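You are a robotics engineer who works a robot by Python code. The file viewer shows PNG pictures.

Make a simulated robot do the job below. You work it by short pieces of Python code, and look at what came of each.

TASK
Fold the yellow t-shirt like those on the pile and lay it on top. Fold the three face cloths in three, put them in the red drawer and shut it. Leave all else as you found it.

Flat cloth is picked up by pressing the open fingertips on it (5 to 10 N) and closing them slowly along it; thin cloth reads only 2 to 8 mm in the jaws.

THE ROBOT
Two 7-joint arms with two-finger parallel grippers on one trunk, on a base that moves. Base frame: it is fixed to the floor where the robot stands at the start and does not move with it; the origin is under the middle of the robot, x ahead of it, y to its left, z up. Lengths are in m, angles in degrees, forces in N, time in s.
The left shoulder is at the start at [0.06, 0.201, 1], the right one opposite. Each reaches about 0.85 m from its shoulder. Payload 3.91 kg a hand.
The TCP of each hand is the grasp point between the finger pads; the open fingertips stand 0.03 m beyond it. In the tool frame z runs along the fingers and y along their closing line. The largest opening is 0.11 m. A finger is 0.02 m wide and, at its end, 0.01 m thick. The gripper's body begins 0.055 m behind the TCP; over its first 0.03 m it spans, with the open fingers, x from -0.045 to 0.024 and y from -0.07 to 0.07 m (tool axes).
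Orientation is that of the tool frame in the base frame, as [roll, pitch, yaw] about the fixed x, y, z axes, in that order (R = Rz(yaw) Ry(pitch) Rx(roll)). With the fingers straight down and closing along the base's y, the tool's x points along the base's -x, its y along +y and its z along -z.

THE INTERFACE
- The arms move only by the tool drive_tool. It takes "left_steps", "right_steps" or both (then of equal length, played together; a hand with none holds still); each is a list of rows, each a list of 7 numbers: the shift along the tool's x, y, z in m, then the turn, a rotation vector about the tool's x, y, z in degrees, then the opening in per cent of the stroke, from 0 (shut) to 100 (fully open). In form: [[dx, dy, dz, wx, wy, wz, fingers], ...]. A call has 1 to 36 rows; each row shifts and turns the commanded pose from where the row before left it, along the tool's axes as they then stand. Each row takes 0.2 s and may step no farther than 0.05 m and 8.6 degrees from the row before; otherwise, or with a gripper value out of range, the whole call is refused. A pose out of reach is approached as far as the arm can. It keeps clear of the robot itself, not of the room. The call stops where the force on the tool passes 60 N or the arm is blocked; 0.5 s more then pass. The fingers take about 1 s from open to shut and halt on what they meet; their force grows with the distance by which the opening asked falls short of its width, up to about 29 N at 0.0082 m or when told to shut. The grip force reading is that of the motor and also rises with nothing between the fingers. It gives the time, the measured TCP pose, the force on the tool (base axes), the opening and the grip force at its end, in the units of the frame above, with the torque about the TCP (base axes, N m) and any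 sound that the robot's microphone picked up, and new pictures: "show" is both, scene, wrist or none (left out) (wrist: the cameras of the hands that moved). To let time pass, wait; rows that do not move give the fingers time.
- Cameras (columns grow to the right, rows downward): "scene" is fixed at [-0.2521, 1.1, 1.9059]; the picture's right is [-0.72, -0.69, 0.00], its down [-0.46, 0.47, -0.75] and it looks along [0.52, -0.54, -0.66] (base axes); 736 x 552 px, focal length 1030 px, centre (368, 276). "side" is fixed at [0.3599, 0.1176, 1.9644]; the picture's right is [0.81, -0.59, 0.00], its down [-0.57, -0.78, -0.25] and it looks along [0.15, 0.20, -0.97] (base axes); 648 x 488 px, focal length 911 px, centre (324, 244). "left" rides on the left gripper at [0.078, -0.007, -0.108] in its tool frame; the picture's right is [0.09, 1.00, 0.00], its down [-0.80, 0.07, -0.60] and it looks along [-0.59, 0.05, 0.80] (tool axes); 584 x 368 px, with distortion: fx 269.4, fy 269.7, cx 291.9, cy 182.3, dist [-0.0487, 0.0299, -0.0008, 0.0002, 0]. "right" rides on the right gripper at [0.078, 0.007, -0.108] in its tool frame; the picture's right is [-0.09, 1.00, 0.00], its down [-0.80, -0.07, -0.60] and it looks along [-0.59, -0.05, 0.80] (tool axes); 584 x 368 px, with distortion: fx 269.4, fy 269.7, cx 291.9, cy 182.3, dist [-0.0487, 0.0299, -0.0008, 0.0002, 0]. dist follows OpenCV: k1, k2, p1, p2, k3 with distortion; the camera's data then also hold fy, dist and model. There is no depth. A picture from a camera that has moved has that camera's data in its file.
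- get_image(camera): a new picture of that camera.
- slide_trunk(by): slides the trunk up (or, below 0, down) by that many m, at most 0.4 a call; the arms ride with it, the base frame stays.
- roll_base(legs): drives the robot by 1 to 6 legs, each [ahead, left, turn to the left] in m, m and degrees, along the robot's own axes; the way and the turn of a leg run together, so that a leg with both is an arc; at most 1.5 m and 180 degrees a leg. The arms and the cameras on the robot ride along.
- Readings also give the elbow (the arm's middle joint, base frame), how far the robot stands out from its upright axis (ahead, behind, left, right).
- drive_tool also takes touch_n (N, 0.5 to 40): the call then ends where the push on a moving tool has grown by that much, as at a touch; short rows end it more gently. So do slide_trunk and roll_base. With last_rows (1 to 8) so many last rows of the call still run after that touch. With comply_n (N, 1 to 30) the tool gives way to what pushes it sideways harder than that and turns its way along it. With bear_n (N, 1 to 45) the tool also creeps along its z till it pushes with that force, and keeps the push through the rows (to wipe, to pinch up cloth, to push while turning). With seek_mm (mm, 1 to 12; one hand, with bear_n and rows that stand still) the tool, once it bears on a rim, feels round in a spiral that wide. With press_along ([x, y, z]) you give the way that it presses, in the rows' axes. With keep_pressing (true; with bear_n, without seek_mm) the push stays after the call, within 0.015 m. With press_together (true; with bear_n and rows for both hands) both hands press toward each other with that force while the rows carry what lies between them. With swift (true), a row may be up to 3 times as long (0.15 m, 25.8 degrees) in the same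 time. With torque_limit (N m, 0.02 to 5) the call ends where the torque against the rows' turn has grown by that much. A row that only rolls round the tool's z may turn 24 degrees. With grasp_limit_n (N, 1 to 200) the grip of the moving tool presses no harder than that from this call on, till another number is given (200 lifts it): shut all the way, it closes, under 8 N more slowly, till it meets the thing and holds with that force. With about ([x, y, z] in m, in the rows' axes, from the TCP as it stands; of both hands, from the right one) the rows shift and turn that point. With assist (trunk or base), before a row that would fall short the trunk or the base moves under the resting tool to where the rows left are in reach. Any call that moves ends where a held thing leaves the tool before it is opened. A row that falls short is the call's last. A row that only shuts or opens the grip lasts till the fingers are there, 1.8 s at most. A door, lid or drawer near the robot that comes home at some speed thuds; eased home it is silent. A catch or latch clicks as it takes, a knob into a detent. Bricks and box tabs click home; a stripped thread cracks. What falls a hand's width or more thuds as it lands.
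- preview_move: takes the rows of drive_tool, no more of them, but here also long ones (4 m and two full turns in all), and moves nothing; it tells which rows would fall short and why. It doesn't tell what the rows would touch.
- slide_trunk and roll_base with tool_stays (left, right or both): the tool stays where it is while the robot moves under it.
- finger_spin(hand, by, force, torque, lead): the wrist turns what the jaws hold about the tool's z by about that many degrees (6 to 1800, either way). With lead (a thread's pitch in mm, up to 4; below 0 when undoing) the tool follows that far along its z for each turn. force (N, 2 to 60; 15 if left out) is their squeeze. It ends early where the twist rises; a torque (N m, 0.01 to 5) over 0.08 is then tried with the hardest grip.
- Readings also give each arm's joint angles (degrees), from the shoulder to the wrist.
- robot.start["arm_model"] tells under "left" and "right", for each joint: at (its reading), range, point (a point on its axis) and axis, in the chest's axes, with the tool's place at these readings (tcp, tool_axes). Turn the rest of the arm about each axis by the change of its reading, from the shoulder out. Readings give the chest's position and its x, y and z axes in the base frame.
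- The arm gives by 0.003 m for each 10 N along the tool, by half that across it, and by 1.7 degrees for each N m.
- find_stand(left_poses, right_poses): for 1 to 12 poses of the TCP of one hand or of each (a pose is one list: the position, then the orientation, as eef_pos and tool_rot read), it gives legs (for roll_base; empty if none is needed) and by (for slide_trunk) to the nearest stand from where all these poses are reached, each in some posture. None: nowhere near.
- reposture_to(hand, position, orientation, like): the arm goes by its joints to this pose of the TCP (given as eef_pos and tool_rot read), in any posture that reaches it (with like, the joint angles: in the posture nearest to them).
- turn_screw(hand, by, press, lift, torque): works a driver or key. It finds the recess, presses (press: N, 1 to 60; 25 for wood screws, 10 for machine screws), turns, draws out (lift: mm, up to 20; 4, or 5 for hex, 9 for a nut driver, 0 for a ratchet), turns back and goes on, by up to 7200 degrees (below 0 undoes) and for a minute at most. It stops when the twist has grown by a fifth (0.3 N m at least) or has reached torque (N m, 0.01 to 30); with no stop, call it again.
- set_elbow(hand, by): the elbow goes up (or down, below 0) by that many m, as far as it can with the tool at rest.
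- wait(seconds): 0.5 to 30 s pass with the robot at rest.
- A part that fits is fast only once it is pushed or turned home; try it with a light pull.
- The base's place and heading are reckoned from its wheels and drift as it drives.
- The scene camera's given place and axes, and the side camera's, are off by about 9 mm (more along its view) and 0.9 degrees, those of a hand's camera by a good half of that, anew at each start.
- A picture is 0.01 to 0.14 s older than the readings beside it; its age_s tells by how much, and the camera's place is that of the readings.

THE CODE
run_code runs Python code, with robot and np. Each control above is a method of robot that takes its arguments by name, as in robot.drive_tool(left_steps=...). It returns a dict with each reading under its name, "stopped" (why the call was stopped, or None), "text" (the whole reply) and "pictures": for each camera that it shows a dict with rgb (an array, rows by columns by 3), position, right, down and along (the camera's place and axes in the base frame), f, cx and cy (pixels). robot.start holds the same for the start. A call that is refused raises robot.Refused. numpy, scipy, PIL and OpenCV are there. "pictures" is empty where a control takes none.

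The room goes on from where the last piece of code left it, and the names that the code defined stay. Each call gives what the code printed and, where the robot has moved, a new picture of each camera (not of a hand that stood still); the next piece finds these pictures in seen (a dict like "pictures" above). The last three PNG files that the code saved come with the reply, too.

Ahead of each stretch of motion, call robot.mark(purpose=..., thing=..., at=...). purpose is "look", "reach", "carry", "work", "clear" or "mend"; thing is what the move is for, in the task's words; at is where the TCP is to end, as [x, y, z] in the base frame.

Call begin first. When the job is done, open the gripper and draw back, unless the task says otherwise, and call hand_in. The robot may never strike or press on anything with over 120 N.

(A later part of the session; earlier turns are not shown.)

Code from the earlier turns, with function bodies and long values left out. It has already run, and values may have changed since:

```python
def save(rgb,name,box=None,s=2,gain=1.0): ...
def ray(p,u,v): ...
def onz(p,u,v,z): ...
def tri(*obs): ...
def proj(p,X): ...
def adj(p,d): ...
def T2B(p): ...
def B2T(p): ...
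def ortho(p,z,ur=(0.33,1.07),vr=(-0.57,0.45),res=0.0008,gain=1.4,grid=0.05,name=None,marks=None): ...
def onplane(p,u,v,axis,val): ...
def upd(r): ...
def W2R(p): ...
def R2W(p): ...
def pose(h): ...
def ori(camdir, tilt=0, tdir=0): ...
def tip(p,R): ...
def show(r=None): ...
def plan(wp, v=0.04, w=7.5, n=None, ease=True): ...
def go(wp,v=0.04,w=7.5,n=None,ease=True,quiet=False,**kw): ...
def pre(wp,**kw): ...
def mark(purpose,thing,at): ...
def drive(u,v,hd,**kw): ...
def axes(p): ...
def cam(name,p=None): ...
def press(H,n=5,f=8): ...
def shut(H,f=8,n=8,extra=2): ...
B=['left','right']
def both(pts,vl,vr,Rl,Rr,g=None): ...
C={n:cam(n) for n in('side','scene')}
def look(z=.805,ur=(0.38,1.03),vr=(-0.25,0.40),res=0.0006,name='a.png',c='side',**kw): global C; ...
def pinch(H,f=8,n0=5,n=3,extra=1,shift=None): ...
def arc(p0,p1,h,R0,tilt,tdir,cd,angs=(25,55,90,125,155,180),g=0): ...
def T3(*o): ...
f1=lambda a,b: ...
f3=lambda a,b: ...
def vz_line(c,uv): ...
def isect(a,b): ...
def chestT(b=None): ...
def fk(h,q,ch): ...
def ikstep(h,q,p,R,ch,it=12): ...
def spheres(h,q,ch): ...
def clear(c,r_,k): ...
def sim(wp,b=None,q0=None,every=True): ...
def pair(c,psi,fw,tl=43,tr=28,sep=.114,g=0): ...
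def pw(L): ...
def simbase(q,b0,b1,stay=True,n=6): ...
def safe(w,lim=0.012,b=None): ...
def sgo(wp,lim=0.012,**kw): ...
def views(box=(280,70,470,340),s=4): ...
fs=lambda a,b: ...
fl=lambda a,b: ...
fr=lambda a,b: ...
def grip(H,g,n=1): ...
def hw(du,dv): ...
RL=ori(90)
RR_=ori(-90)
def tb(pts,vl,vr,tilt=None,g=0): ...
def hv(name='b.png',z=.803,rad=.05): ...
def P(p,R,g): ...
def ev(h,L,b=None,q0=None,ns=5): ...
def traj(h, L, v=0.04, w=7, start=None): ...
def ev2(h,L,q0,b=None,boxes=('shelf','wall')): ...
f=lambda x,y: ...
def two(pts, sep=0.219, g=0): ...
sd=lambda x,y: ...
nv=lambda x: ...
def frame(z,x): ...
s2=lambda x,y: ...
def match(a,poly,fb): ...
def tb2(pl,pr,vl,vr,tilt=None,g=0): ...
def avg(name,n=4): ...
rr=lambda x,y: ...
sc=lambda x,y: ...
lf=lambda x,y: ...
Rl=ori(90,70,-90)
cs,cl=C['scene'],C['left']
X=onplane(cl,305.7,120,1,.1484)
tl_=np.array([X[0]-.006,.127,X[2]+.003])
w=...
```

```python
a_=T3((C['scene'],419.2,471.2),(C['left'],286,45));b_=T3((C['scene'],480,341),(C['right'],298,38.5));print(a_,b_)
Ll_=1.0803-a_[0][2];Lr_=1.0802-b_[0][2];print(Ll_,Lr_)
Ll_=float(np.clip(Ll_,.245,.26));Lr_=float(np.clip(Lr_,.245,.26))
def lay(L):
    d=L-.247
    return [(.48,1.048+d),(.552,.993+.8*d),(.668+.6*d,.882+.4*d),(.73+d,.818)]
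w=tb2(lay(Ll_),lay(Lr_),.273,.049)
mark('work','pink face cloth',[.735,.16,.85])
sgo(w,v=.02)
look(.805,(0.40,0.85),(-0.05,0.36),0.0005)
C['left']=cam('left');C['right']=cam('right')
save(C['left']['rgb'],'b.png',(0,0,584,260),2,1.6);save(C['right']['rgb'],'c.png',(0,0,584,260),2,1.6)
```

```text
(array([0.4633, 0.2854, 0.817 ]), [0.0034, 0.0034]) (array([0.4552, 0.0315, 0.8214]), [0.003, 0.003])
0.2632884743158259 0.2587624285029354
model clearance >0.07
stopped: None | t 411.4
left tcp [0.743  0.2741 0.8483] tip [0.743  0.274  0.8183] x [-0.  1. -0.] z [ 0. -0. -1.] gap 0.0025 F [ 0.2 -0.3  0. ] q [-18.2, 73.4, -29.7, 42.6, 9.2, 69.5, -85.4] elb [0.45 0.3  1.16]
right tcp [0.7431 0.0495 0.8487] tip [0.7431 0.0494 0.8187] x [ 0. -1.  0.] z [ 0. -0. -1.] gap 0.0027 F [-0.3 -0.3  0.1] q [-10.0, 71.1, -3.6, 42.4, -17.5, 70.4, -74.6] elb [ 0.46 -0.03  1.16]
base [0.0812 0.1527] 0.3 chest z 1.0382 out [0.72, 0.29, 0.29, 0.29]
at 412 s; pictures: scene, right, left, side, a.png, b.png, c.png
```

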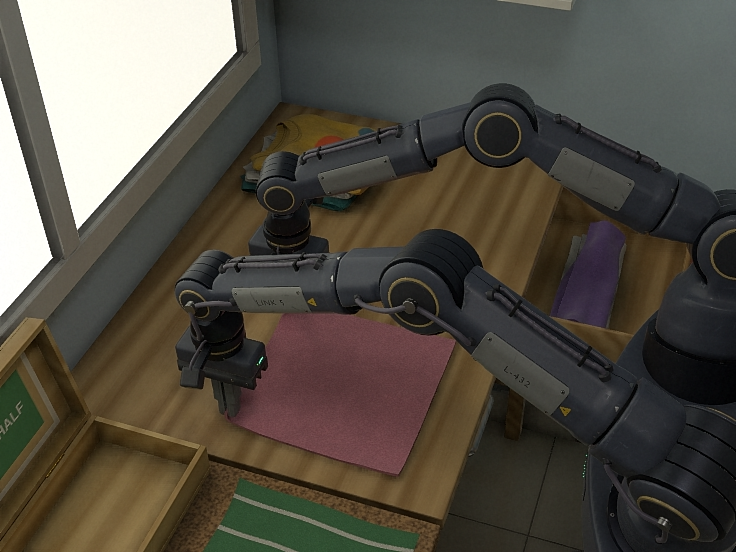

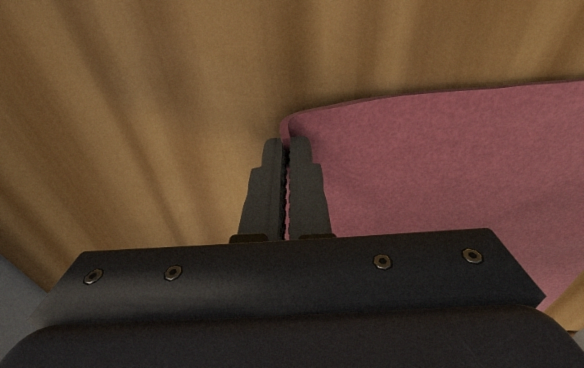

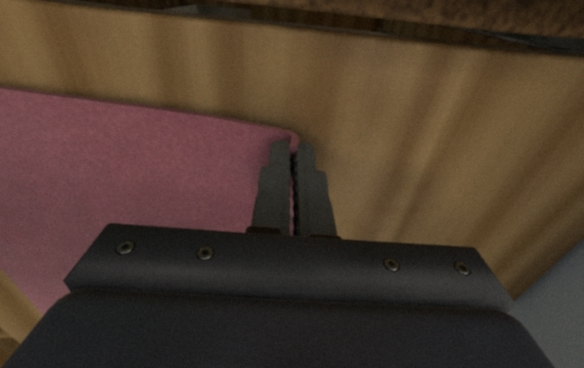

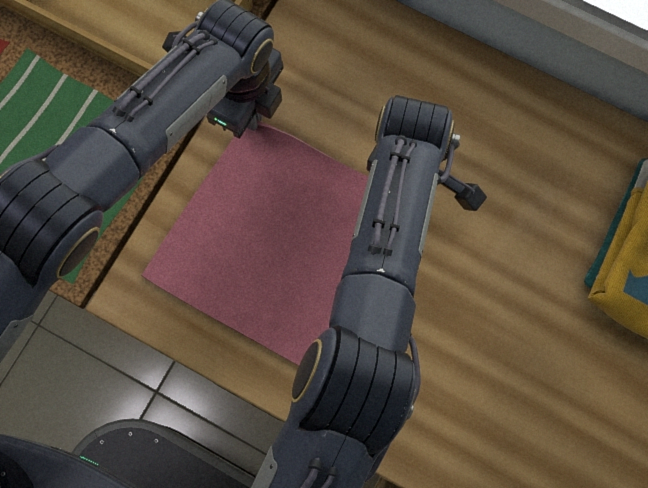

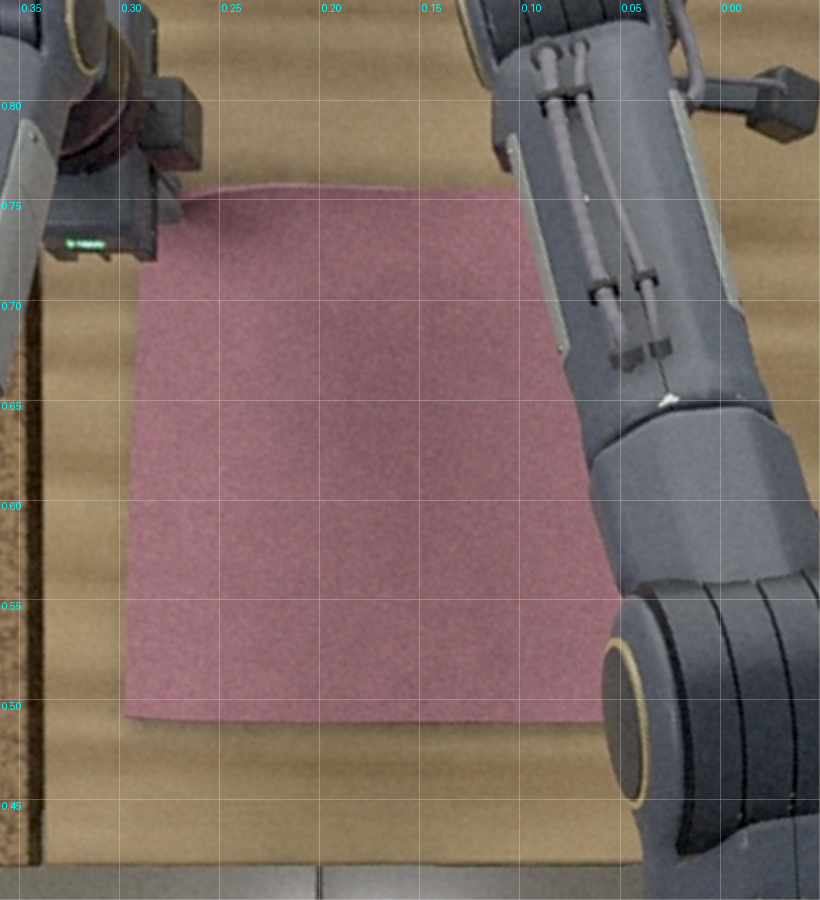

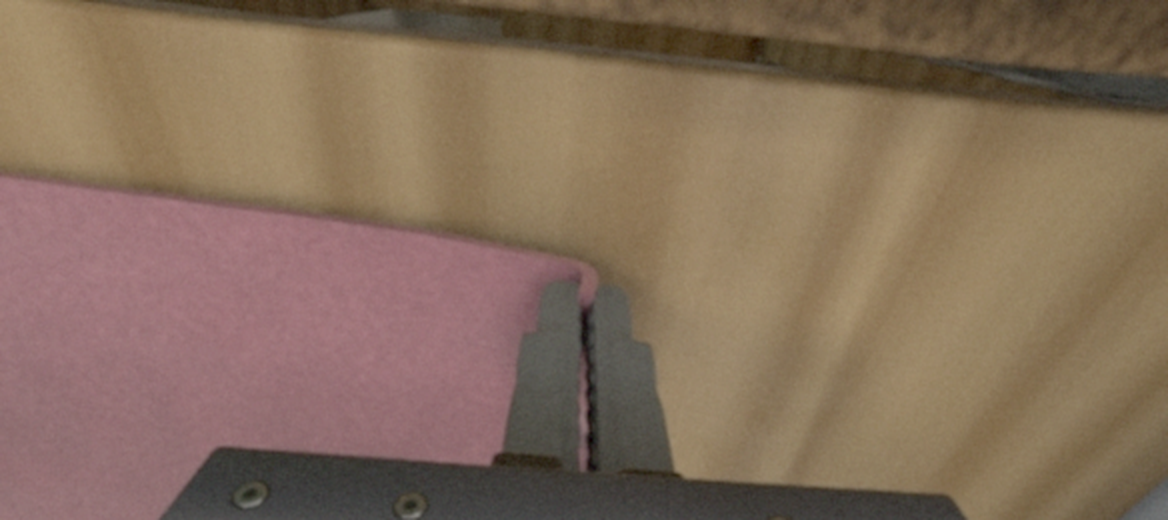

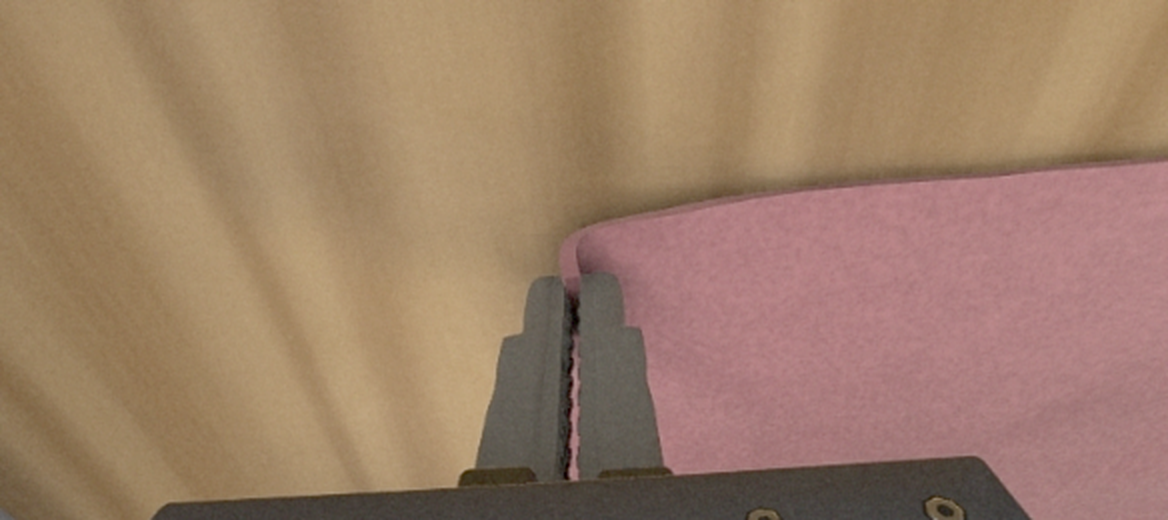

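```python
pts=[(.714,.85),(.67,.866),(.627,.85),(.594,.819)]
w=tb2(pts,pts,.280,.046,[4,9,15,19])
mark('work','pink face cloth',[.585,.163,.85])
sgo(w,v=.012,w=6)
look(.808,(0.40,0.85),(-0.05,0.36),0.0005)
C['left']=cam('left');C['right']=cam('right')
save(C['left']['rgb'],'b.png',(0,0,584,260),2,1.6);save(C['right']['rgb'],'c.png',(0,0,584,260),2,1.6)
```

```text
model clearance >0.07
stopped: None | t 415.5
left tcp [0.584  0.2795 0.8474] tip [0.5937 0.2796 0.819 ] x [0.   1.   0.01] z [ 0.32  0.01 -0.95] gap 0.0025 F [ 1.1 -0.8  0.7] q [-38.1, 49.1, -35.0, 107.7, 5.9, 15.2, -82.6] elb [0.34 0.29 1.3 ]
right tcp [0.583  0.0461 0.8473] tip [0.5927 0.0463 0.8189] x [ 0.   -1.   -0.01] z [ 0.32  0.01 -0.95] gap 0.0027 F [-0.3  0.3  0.1] q [-28.2, 45.2, -20.1, 107.8, -32.6, 17.3, -47.5] elb [ 0.35 -0.02  1.3 ]
base [0.0812 0.1527] 0.3 chest z 1.0386 out [0.54, 0.29, 0.3, 0.3]
at 416 s; pictures: scene, right, left, side, a.png, b.png, c.png
```

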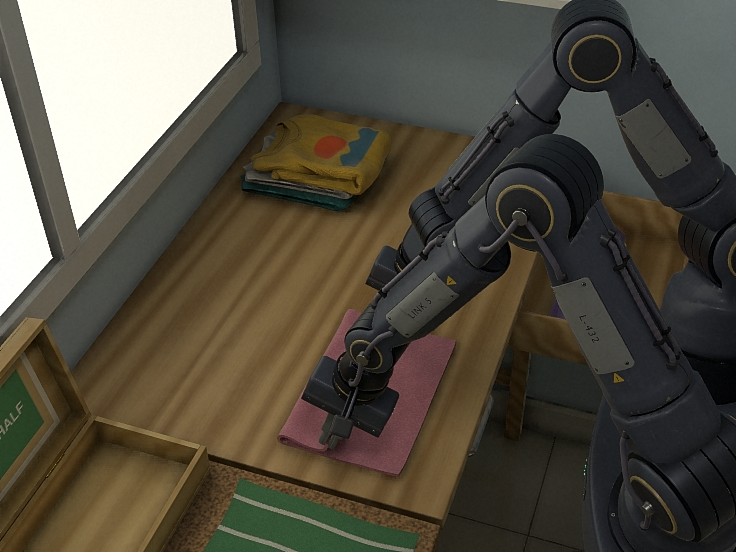

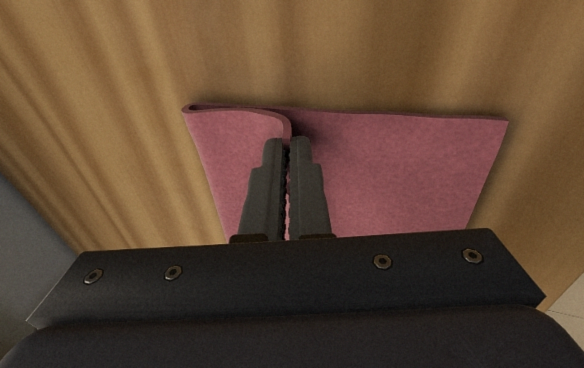

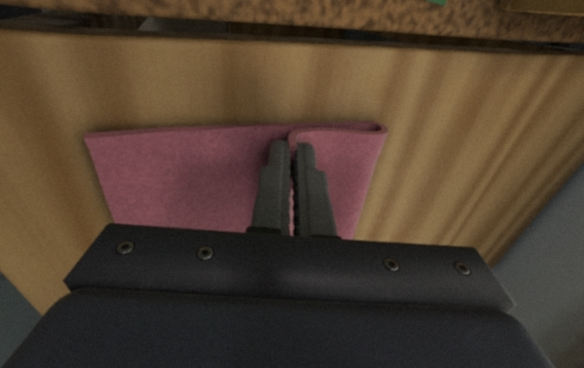

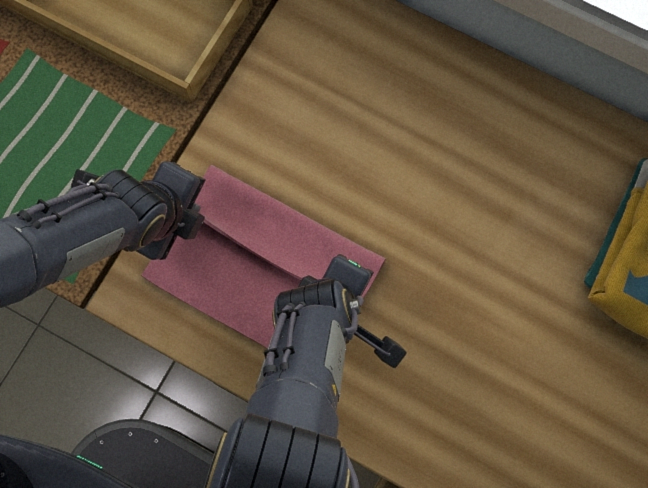

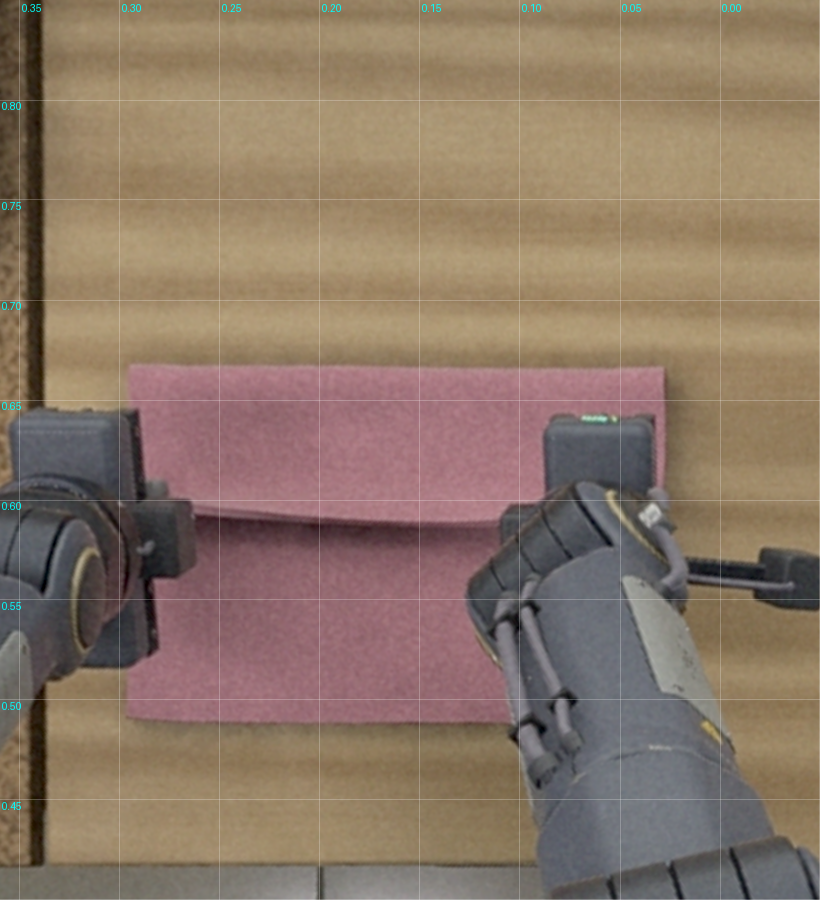

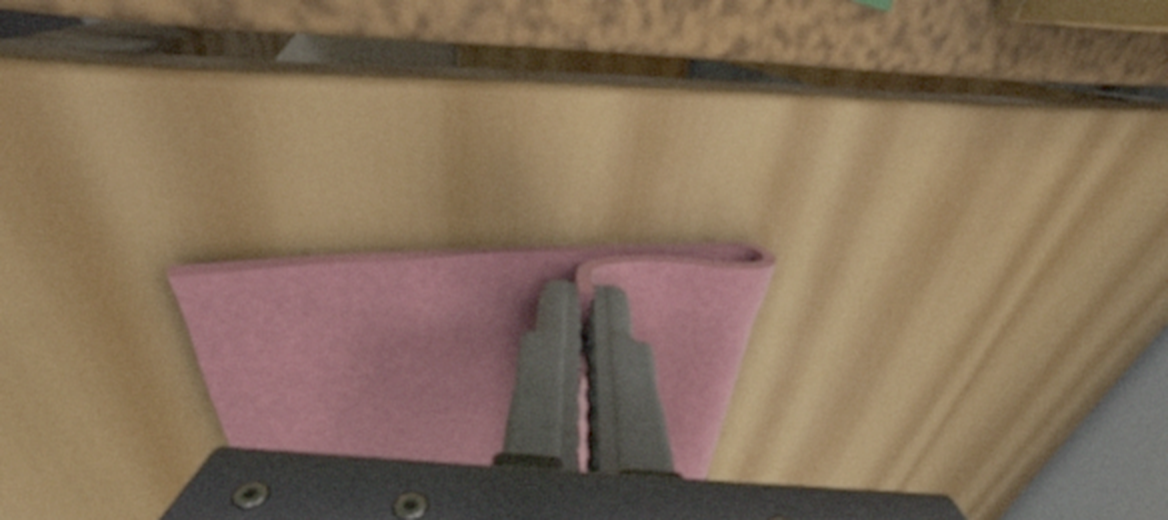

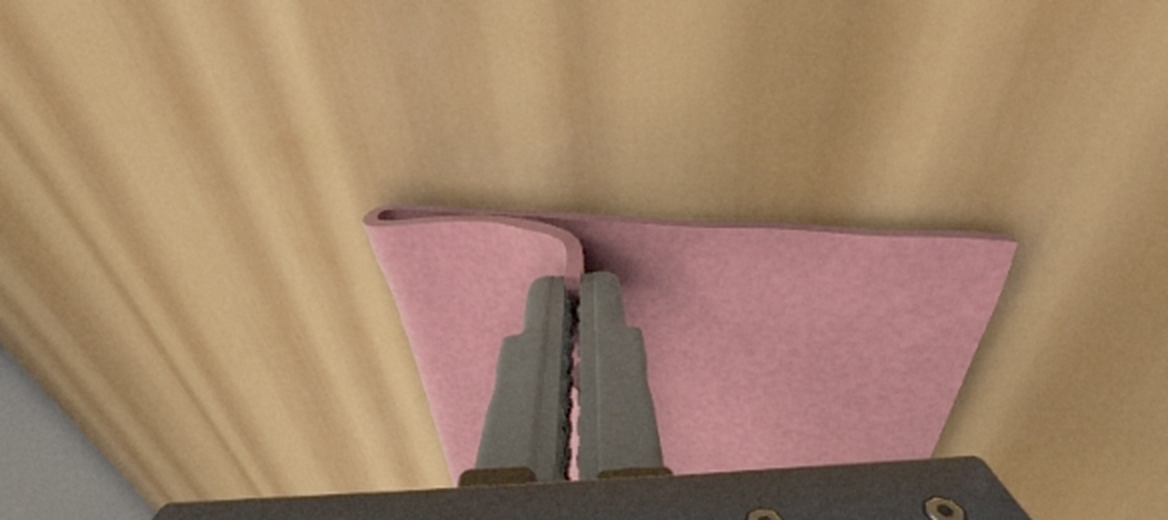

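```python
mark('clear','pink face cloth',[.55,.163,.87])
grip(B,17)
mark('reach','pink face cloth',[.50,.163,.86])
w={'left':[P([.577,.280,.826],ori(90,18,0),18),P([.548,.279,.842],ori(90,10,0),24),P([.513,.278,.84],ori(90,2,0),30),P([.501,.278,.826],RL,30)],
   'right':[P([.576,.046,.826],ori(-90,18,0),18),P([.547,.046,.842],ori(-90,10,0),24),P([.512,.047,.84],ori(-90,2,0),30),P([.50,.047,.826],RR_,30)]}
sgo(w,v=.016,w=6)
hv();look(.808,(0.40,0.85),(-0.05,0.36),0.0005)
```

```text
gaps 0.0185 0.0186 grip 0.1 0.0 None
model clearance >0.07
stopped: None | t 418.4
left tcp [0.5007 0.2779 0.8557] tip [0.5008 0.2782 0.8257] x [0.   1.   0.01] z [ 0.    0.01 -1.  ] gap 0.0325 F [ 0.4 -0.2  0.1] q [-40.6, 44.6, -35.2, 111.1, 6.8, 34.7, -83.1] elb [0.32 0.3  1.32]
right tcp [0.4997 0.047  0.8565] tip [0.4997 0.0471 0.8265] x [-0.01 -1.   -0.01] z [ 0.    0.01 -1.  ] gap 0.0322 F [-0.2 -0.4  0.3] q [-21.4, 39.3, -8.8, 111.2, -23.0, 36.9, -55.8] elb [ 0.34 -0.06  1.31]
base [0.0812 0.1527] 0.3 chest z 1.0382 out [0.48, 0.29, 0.3, 0.29]
at 418 s; pictures: scene, right, left, side, b.png, a.png
```

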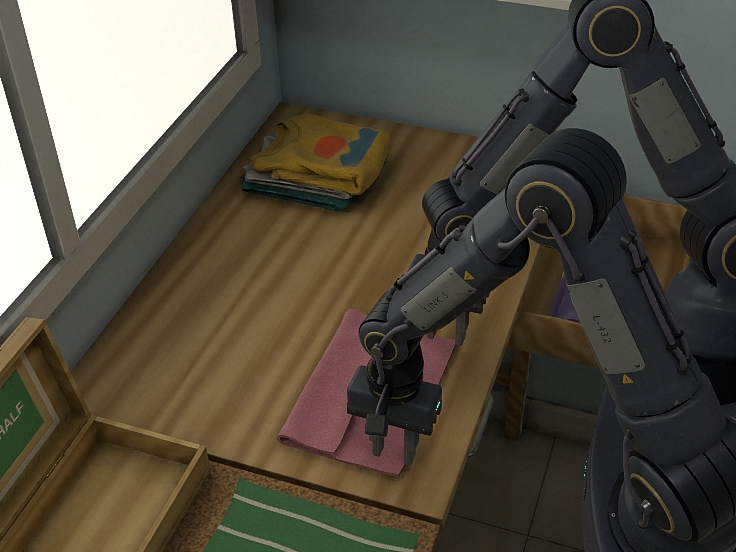

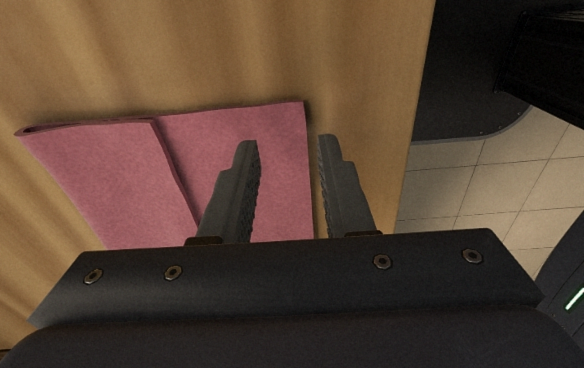

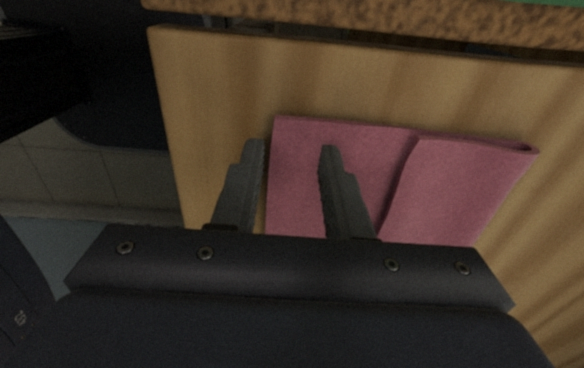

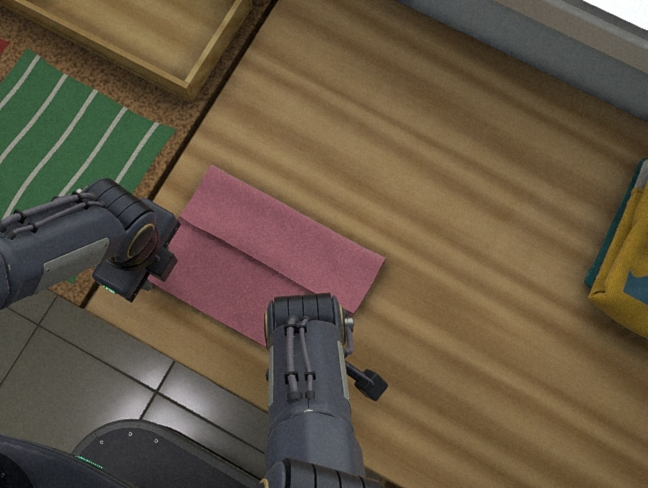

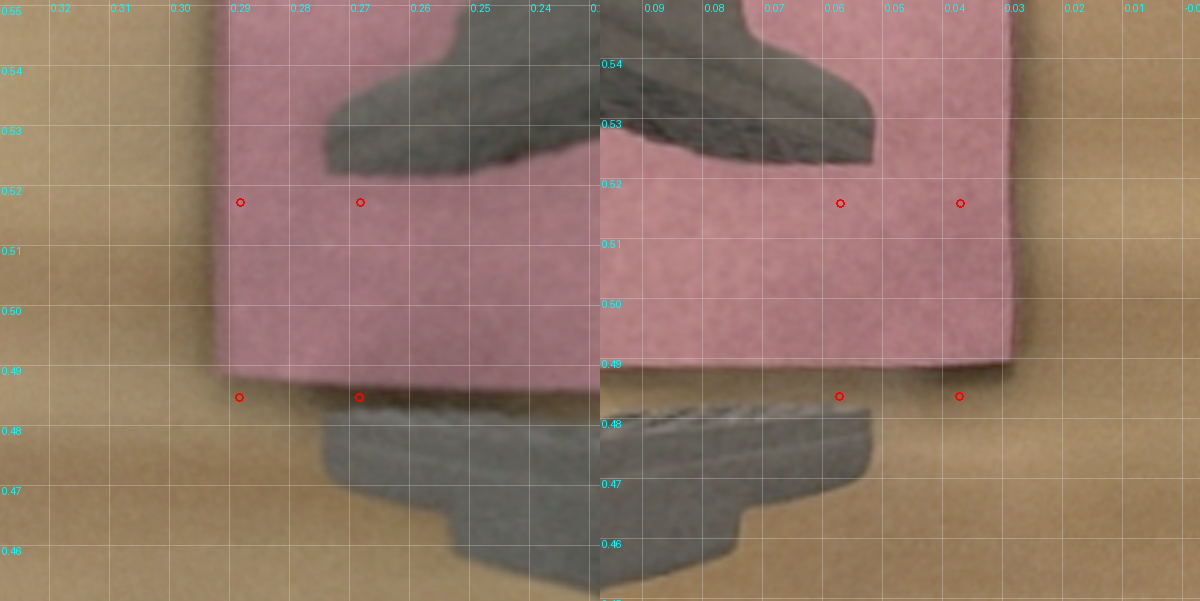

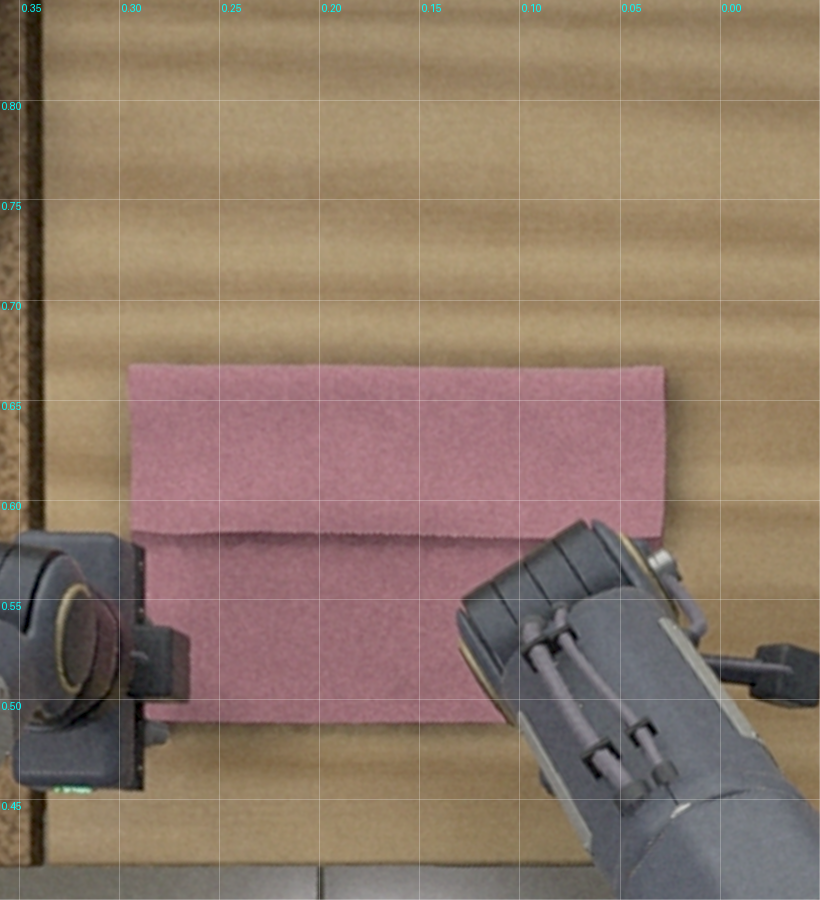

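```python
go({'left':[P([.501,.276,.808],RL,30)],'right':[P([.502,.046,.808],RR_,30)]},v=.012,quiet=True)
pinch(B,7,5,3)
look(.808,(0.40,0.85),(-0.05,0.36),0.0005)
C['left']=cam('left');C['right']=cam('right')
save(C['left']['rgb'],'b.png',(150,40,560,240),2.5,1.6);save(C['right']['rgb'],'c.png',(30,40,440,240),2.5,1.6)
```

```text
stopped: None | t 424.8
left tcp [0.5026 0.2756 0.8332] tip [0.5028 0.2755 0.8032] x [ 0.  1. -0.] z [ 0. -0. -1.] gap 0.0043 F [ 2.  -0.2  6.8] q [-37.4, 47.5, -32.5, 110.8, 7.8, 31.3, -83.9] elb [0.34 0.29 1.3 ]
right tcp [0.5033 0.0467 0.8332] tip [0.5034 0.0466 0.8032] x [-0. -1.  0.] z [ 0.01 -0.   -1.  ] gap 0.0042 F [1.2 0.8 7.1] q [-20.9, 43.1, -9.7, 110.6, -24.2, 33.5, -55.1] elb [ 0.36 -0.05  1.3 ]
base [0.0813 0.1528] 0.3 chest z 1.0382 out [0.48, 0.29, 0.3, 0.29]
grip 29.0 29.2
at 425 s; pictures: scene, right, left, side, a.png, b.png, c.png
```

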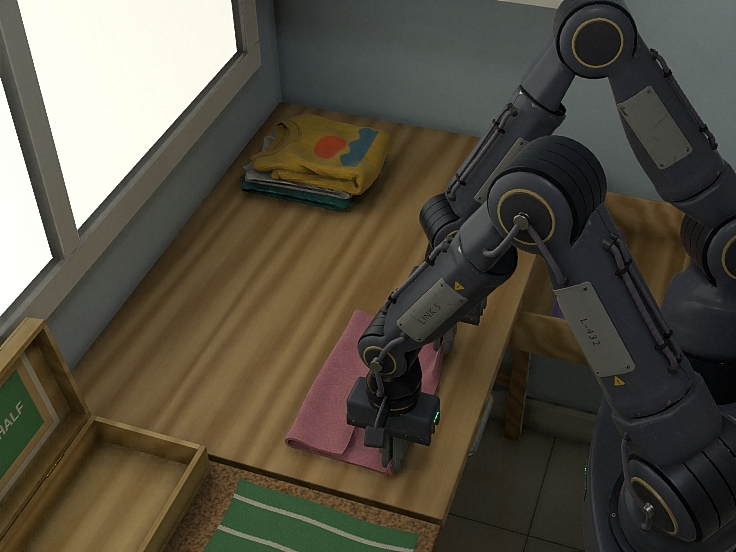

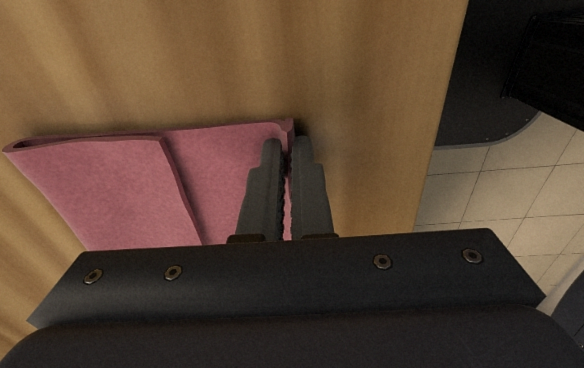

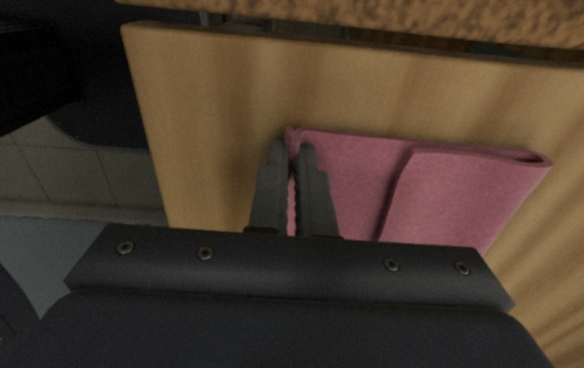

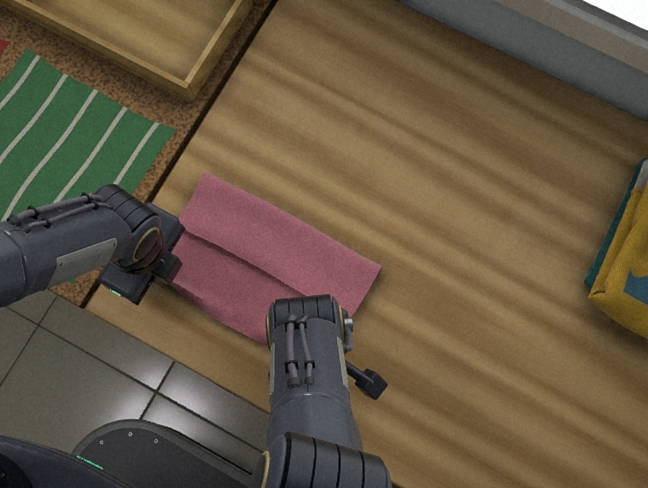

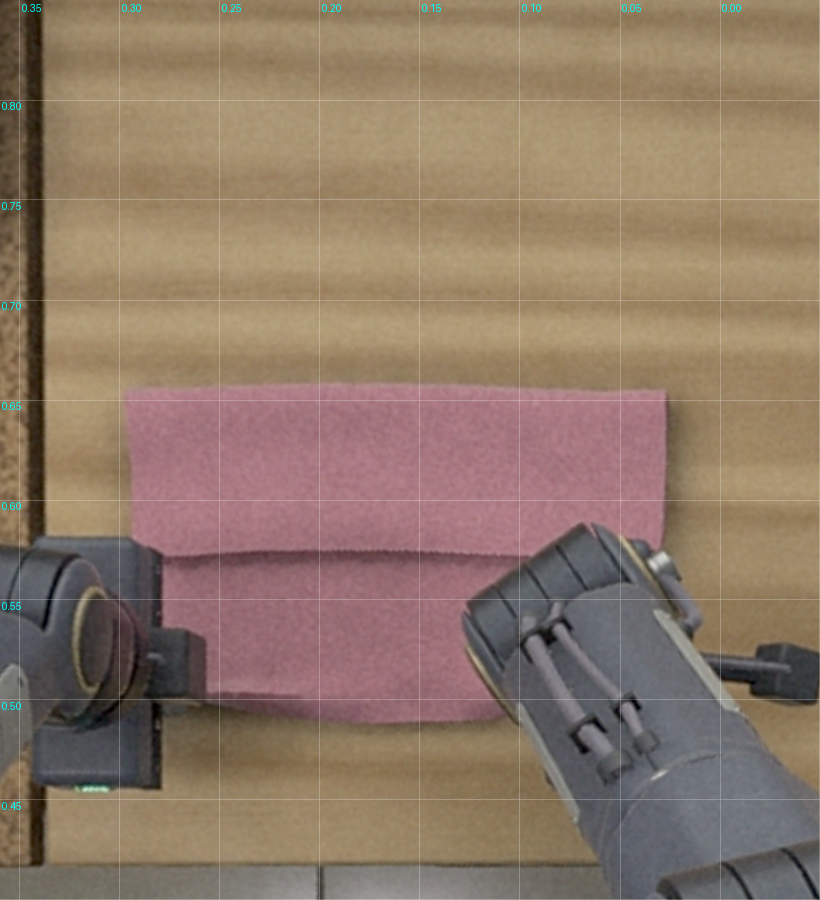

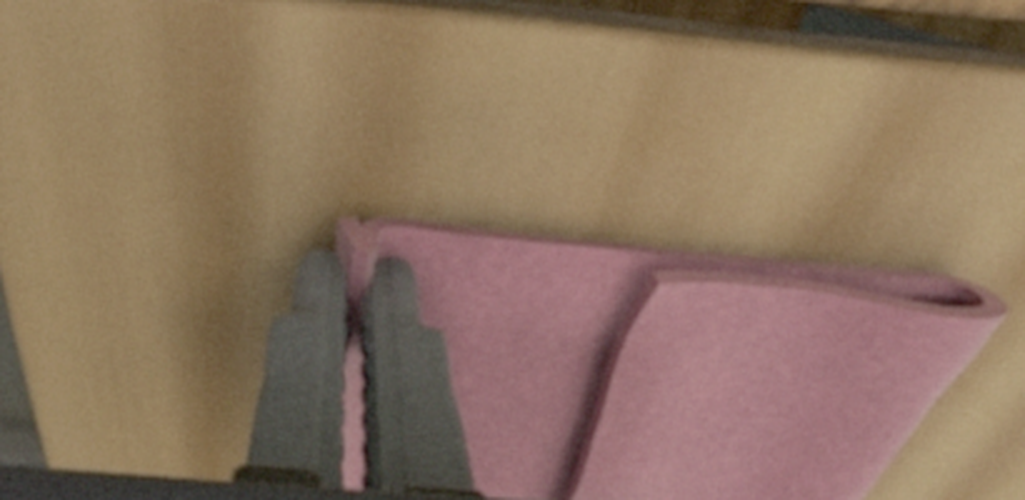

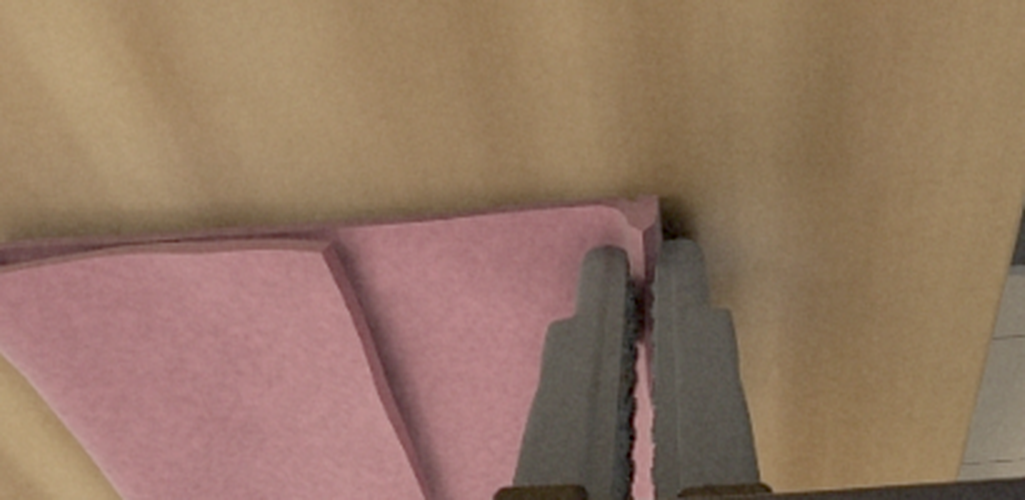

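```python
pts=[(.523,.835),(.561,.857),(.596,.847),(.617,.822)]
w=tb2(pts,pts,.276,.046,[-4,-10,-18,-25])
mark('work','pink face cloth',[.63,.161,.85])
sgo(w,v=.012,w=6)
look(.808,(0.40,0.85),(-0.05,0.36),0.0005)
C['left']=cam('left');C['right']=cam('right')
save(C['left']['rgb'],'b.png',(150,40,440,240),3,1.6);save(C['right']['rgb'],'c.png',(150,40,440,240),3,1.6)
```

```text
model clearance >0.07
stopped: None | t 428.3
left tcp [0.6282 0.2765 0.8454] tip [0.6155 0.2765 0.8182] x [-0.  1.  0.] z [-0.42 -0.   -0.91] gap 0.0043 F [-0.7 -0.2 -0.3] q [-19.8, 70.1, -28.5, 54.4, 9.7, 86.3, -86.1] elb [0.44 0.3  1.18]
right tcp [0.6285 0.0459 0.8465] tip [0.6156 0.0459 0.8194] x [ 0. -1. -0.] z [-0.43  0.   -0.9 ] gap 0.0041 F [-0.2  0.2  0.2] q [-8.9, 67.5, -1.8, 54.0, -12.6, 87.0, -73.8] elb [ 0.45 -0.04  1.18]
base [0.0812 0.1527] 0.3 chest z 1.0372 out [0.69, 0.29, 0.29, 0.29]
at 428 s; pictures: scene, right, left, side, a.png, b.png, c.png
```

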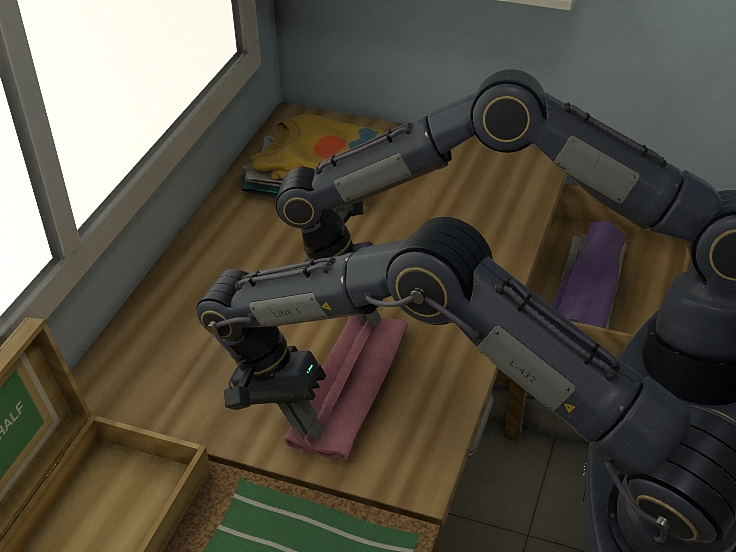

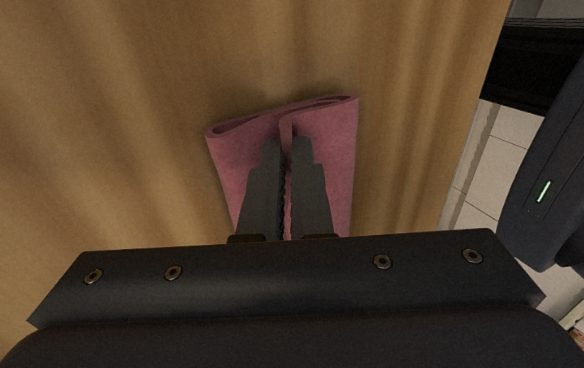

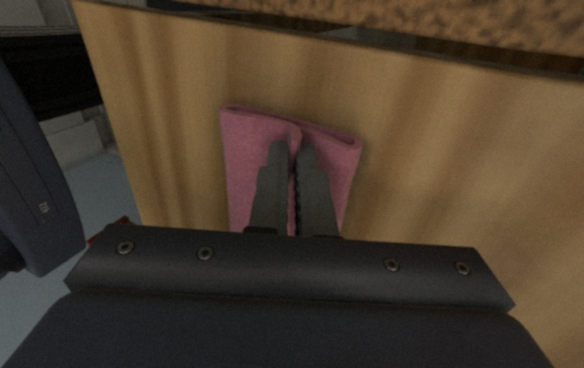

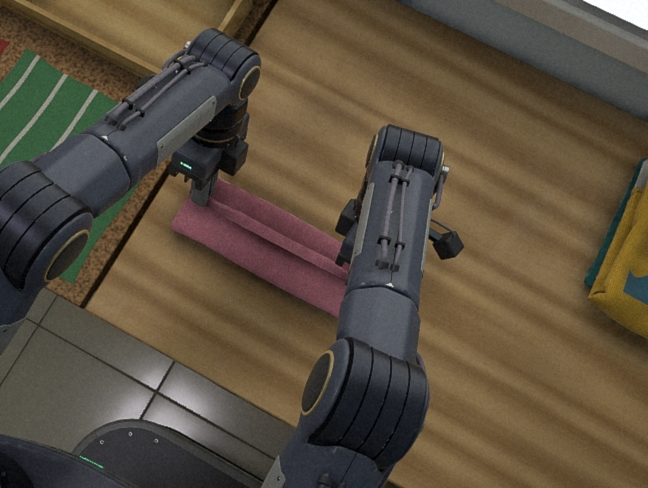

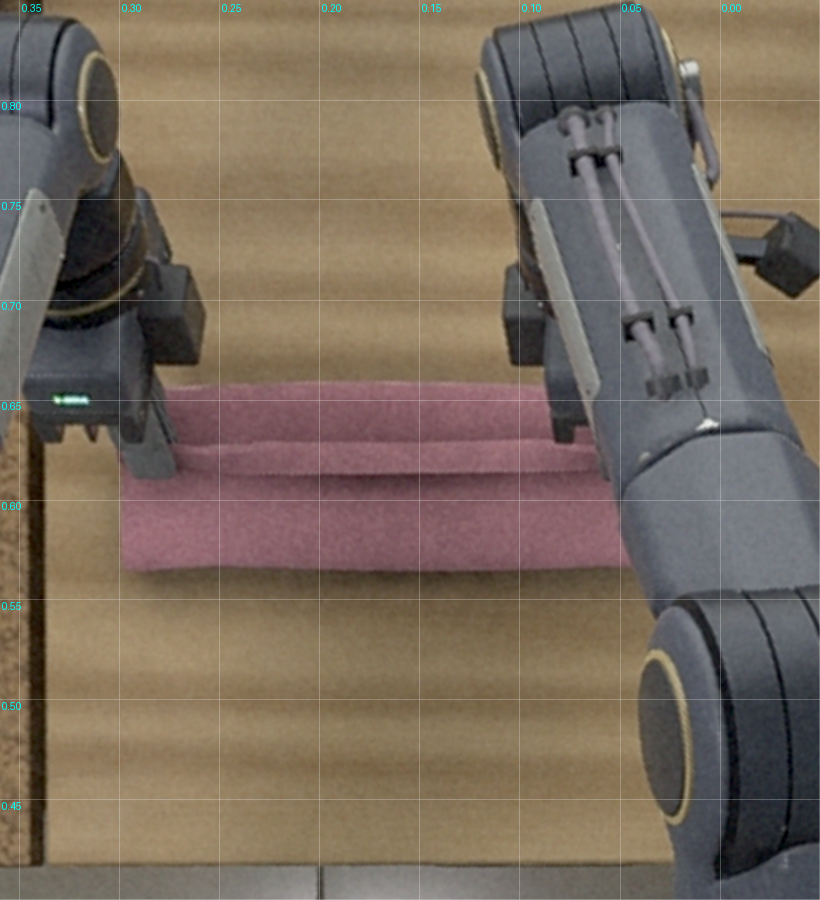

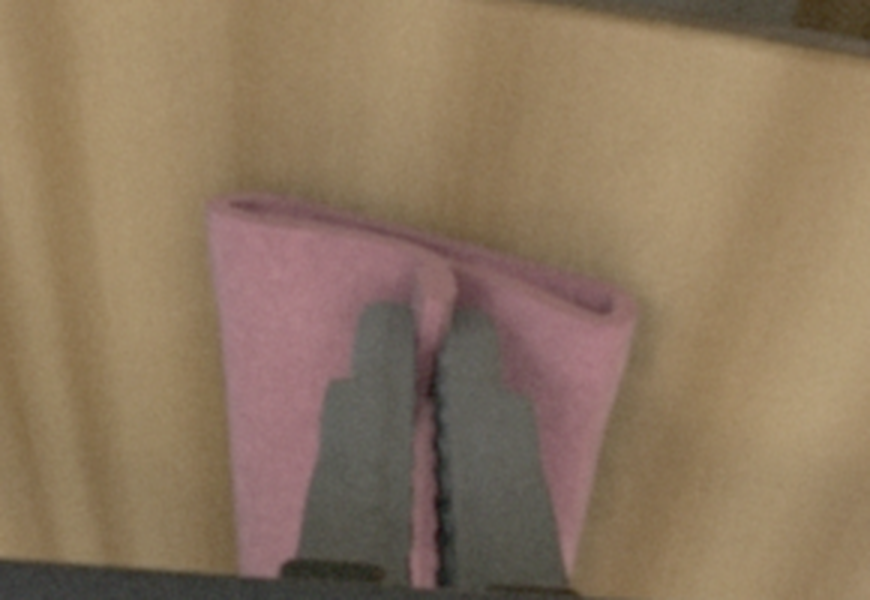

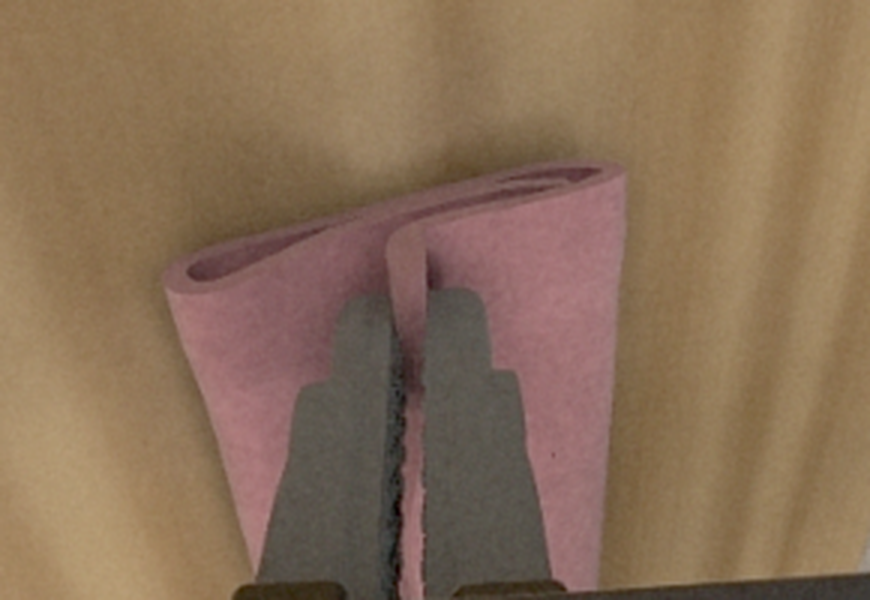

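```python
mark('clear','pink face cloth',[.66,.161,.88])
grip(B,17)
pts=[(.64,.828),(.659,.848)]
w=tb2(pts,pts,.276,.046,[-25,-20],17)
w['left']+=[P([.637,.274,.862],ori(90,10,180),30),P([.611,.271,.835],RL,38)];w['right']+=[P([.637,.048,.862],ori(-90,10,180),30),P([.612,.051,.835],RR_,38)]
sgo(w,v=.018,w=5)
hv(z=.812,rad=.07);look(.81,(0.45,0.80),(-0.05,0.36),0.0005)
```

```text
gaps 0.0182 0.019 grip 0.1 0.1 None
model clearance >0.07
stopped: None | t 435.6
left tcp [0.611  0.2712 0.8658] tip [0.611  0.2711 0.8358] x [-0.  1. -0.] z [ 0. -0. -1.] gap 0.0403 F [ 0.3 -0.   0.1] q [-31.5, 53.7, -31.9, 85.6, 7.5, 49.0, -84.8] elb [0.37 0.29 1.28]
right tcp [0.612  0.0513 0.8661] tip [0.6119 0.0512 0.8361] x [ 0. -1.  0.] z [-0. -0. -1.] gap 0.04 F [ 0.3 -0.3  0.2] q [-15.5, 49.8, -5.2, 85.1, -20.5, 51.3, -64.1] elb [ 0.39 -0.05  1.27]
base [0.0813 0.1528] 0.3 chest z 1.0387 out [0.59, 0.29, 0.3, 0.29]
at 436 s; pictures: scene, right, left, side, b.png, a.png
```

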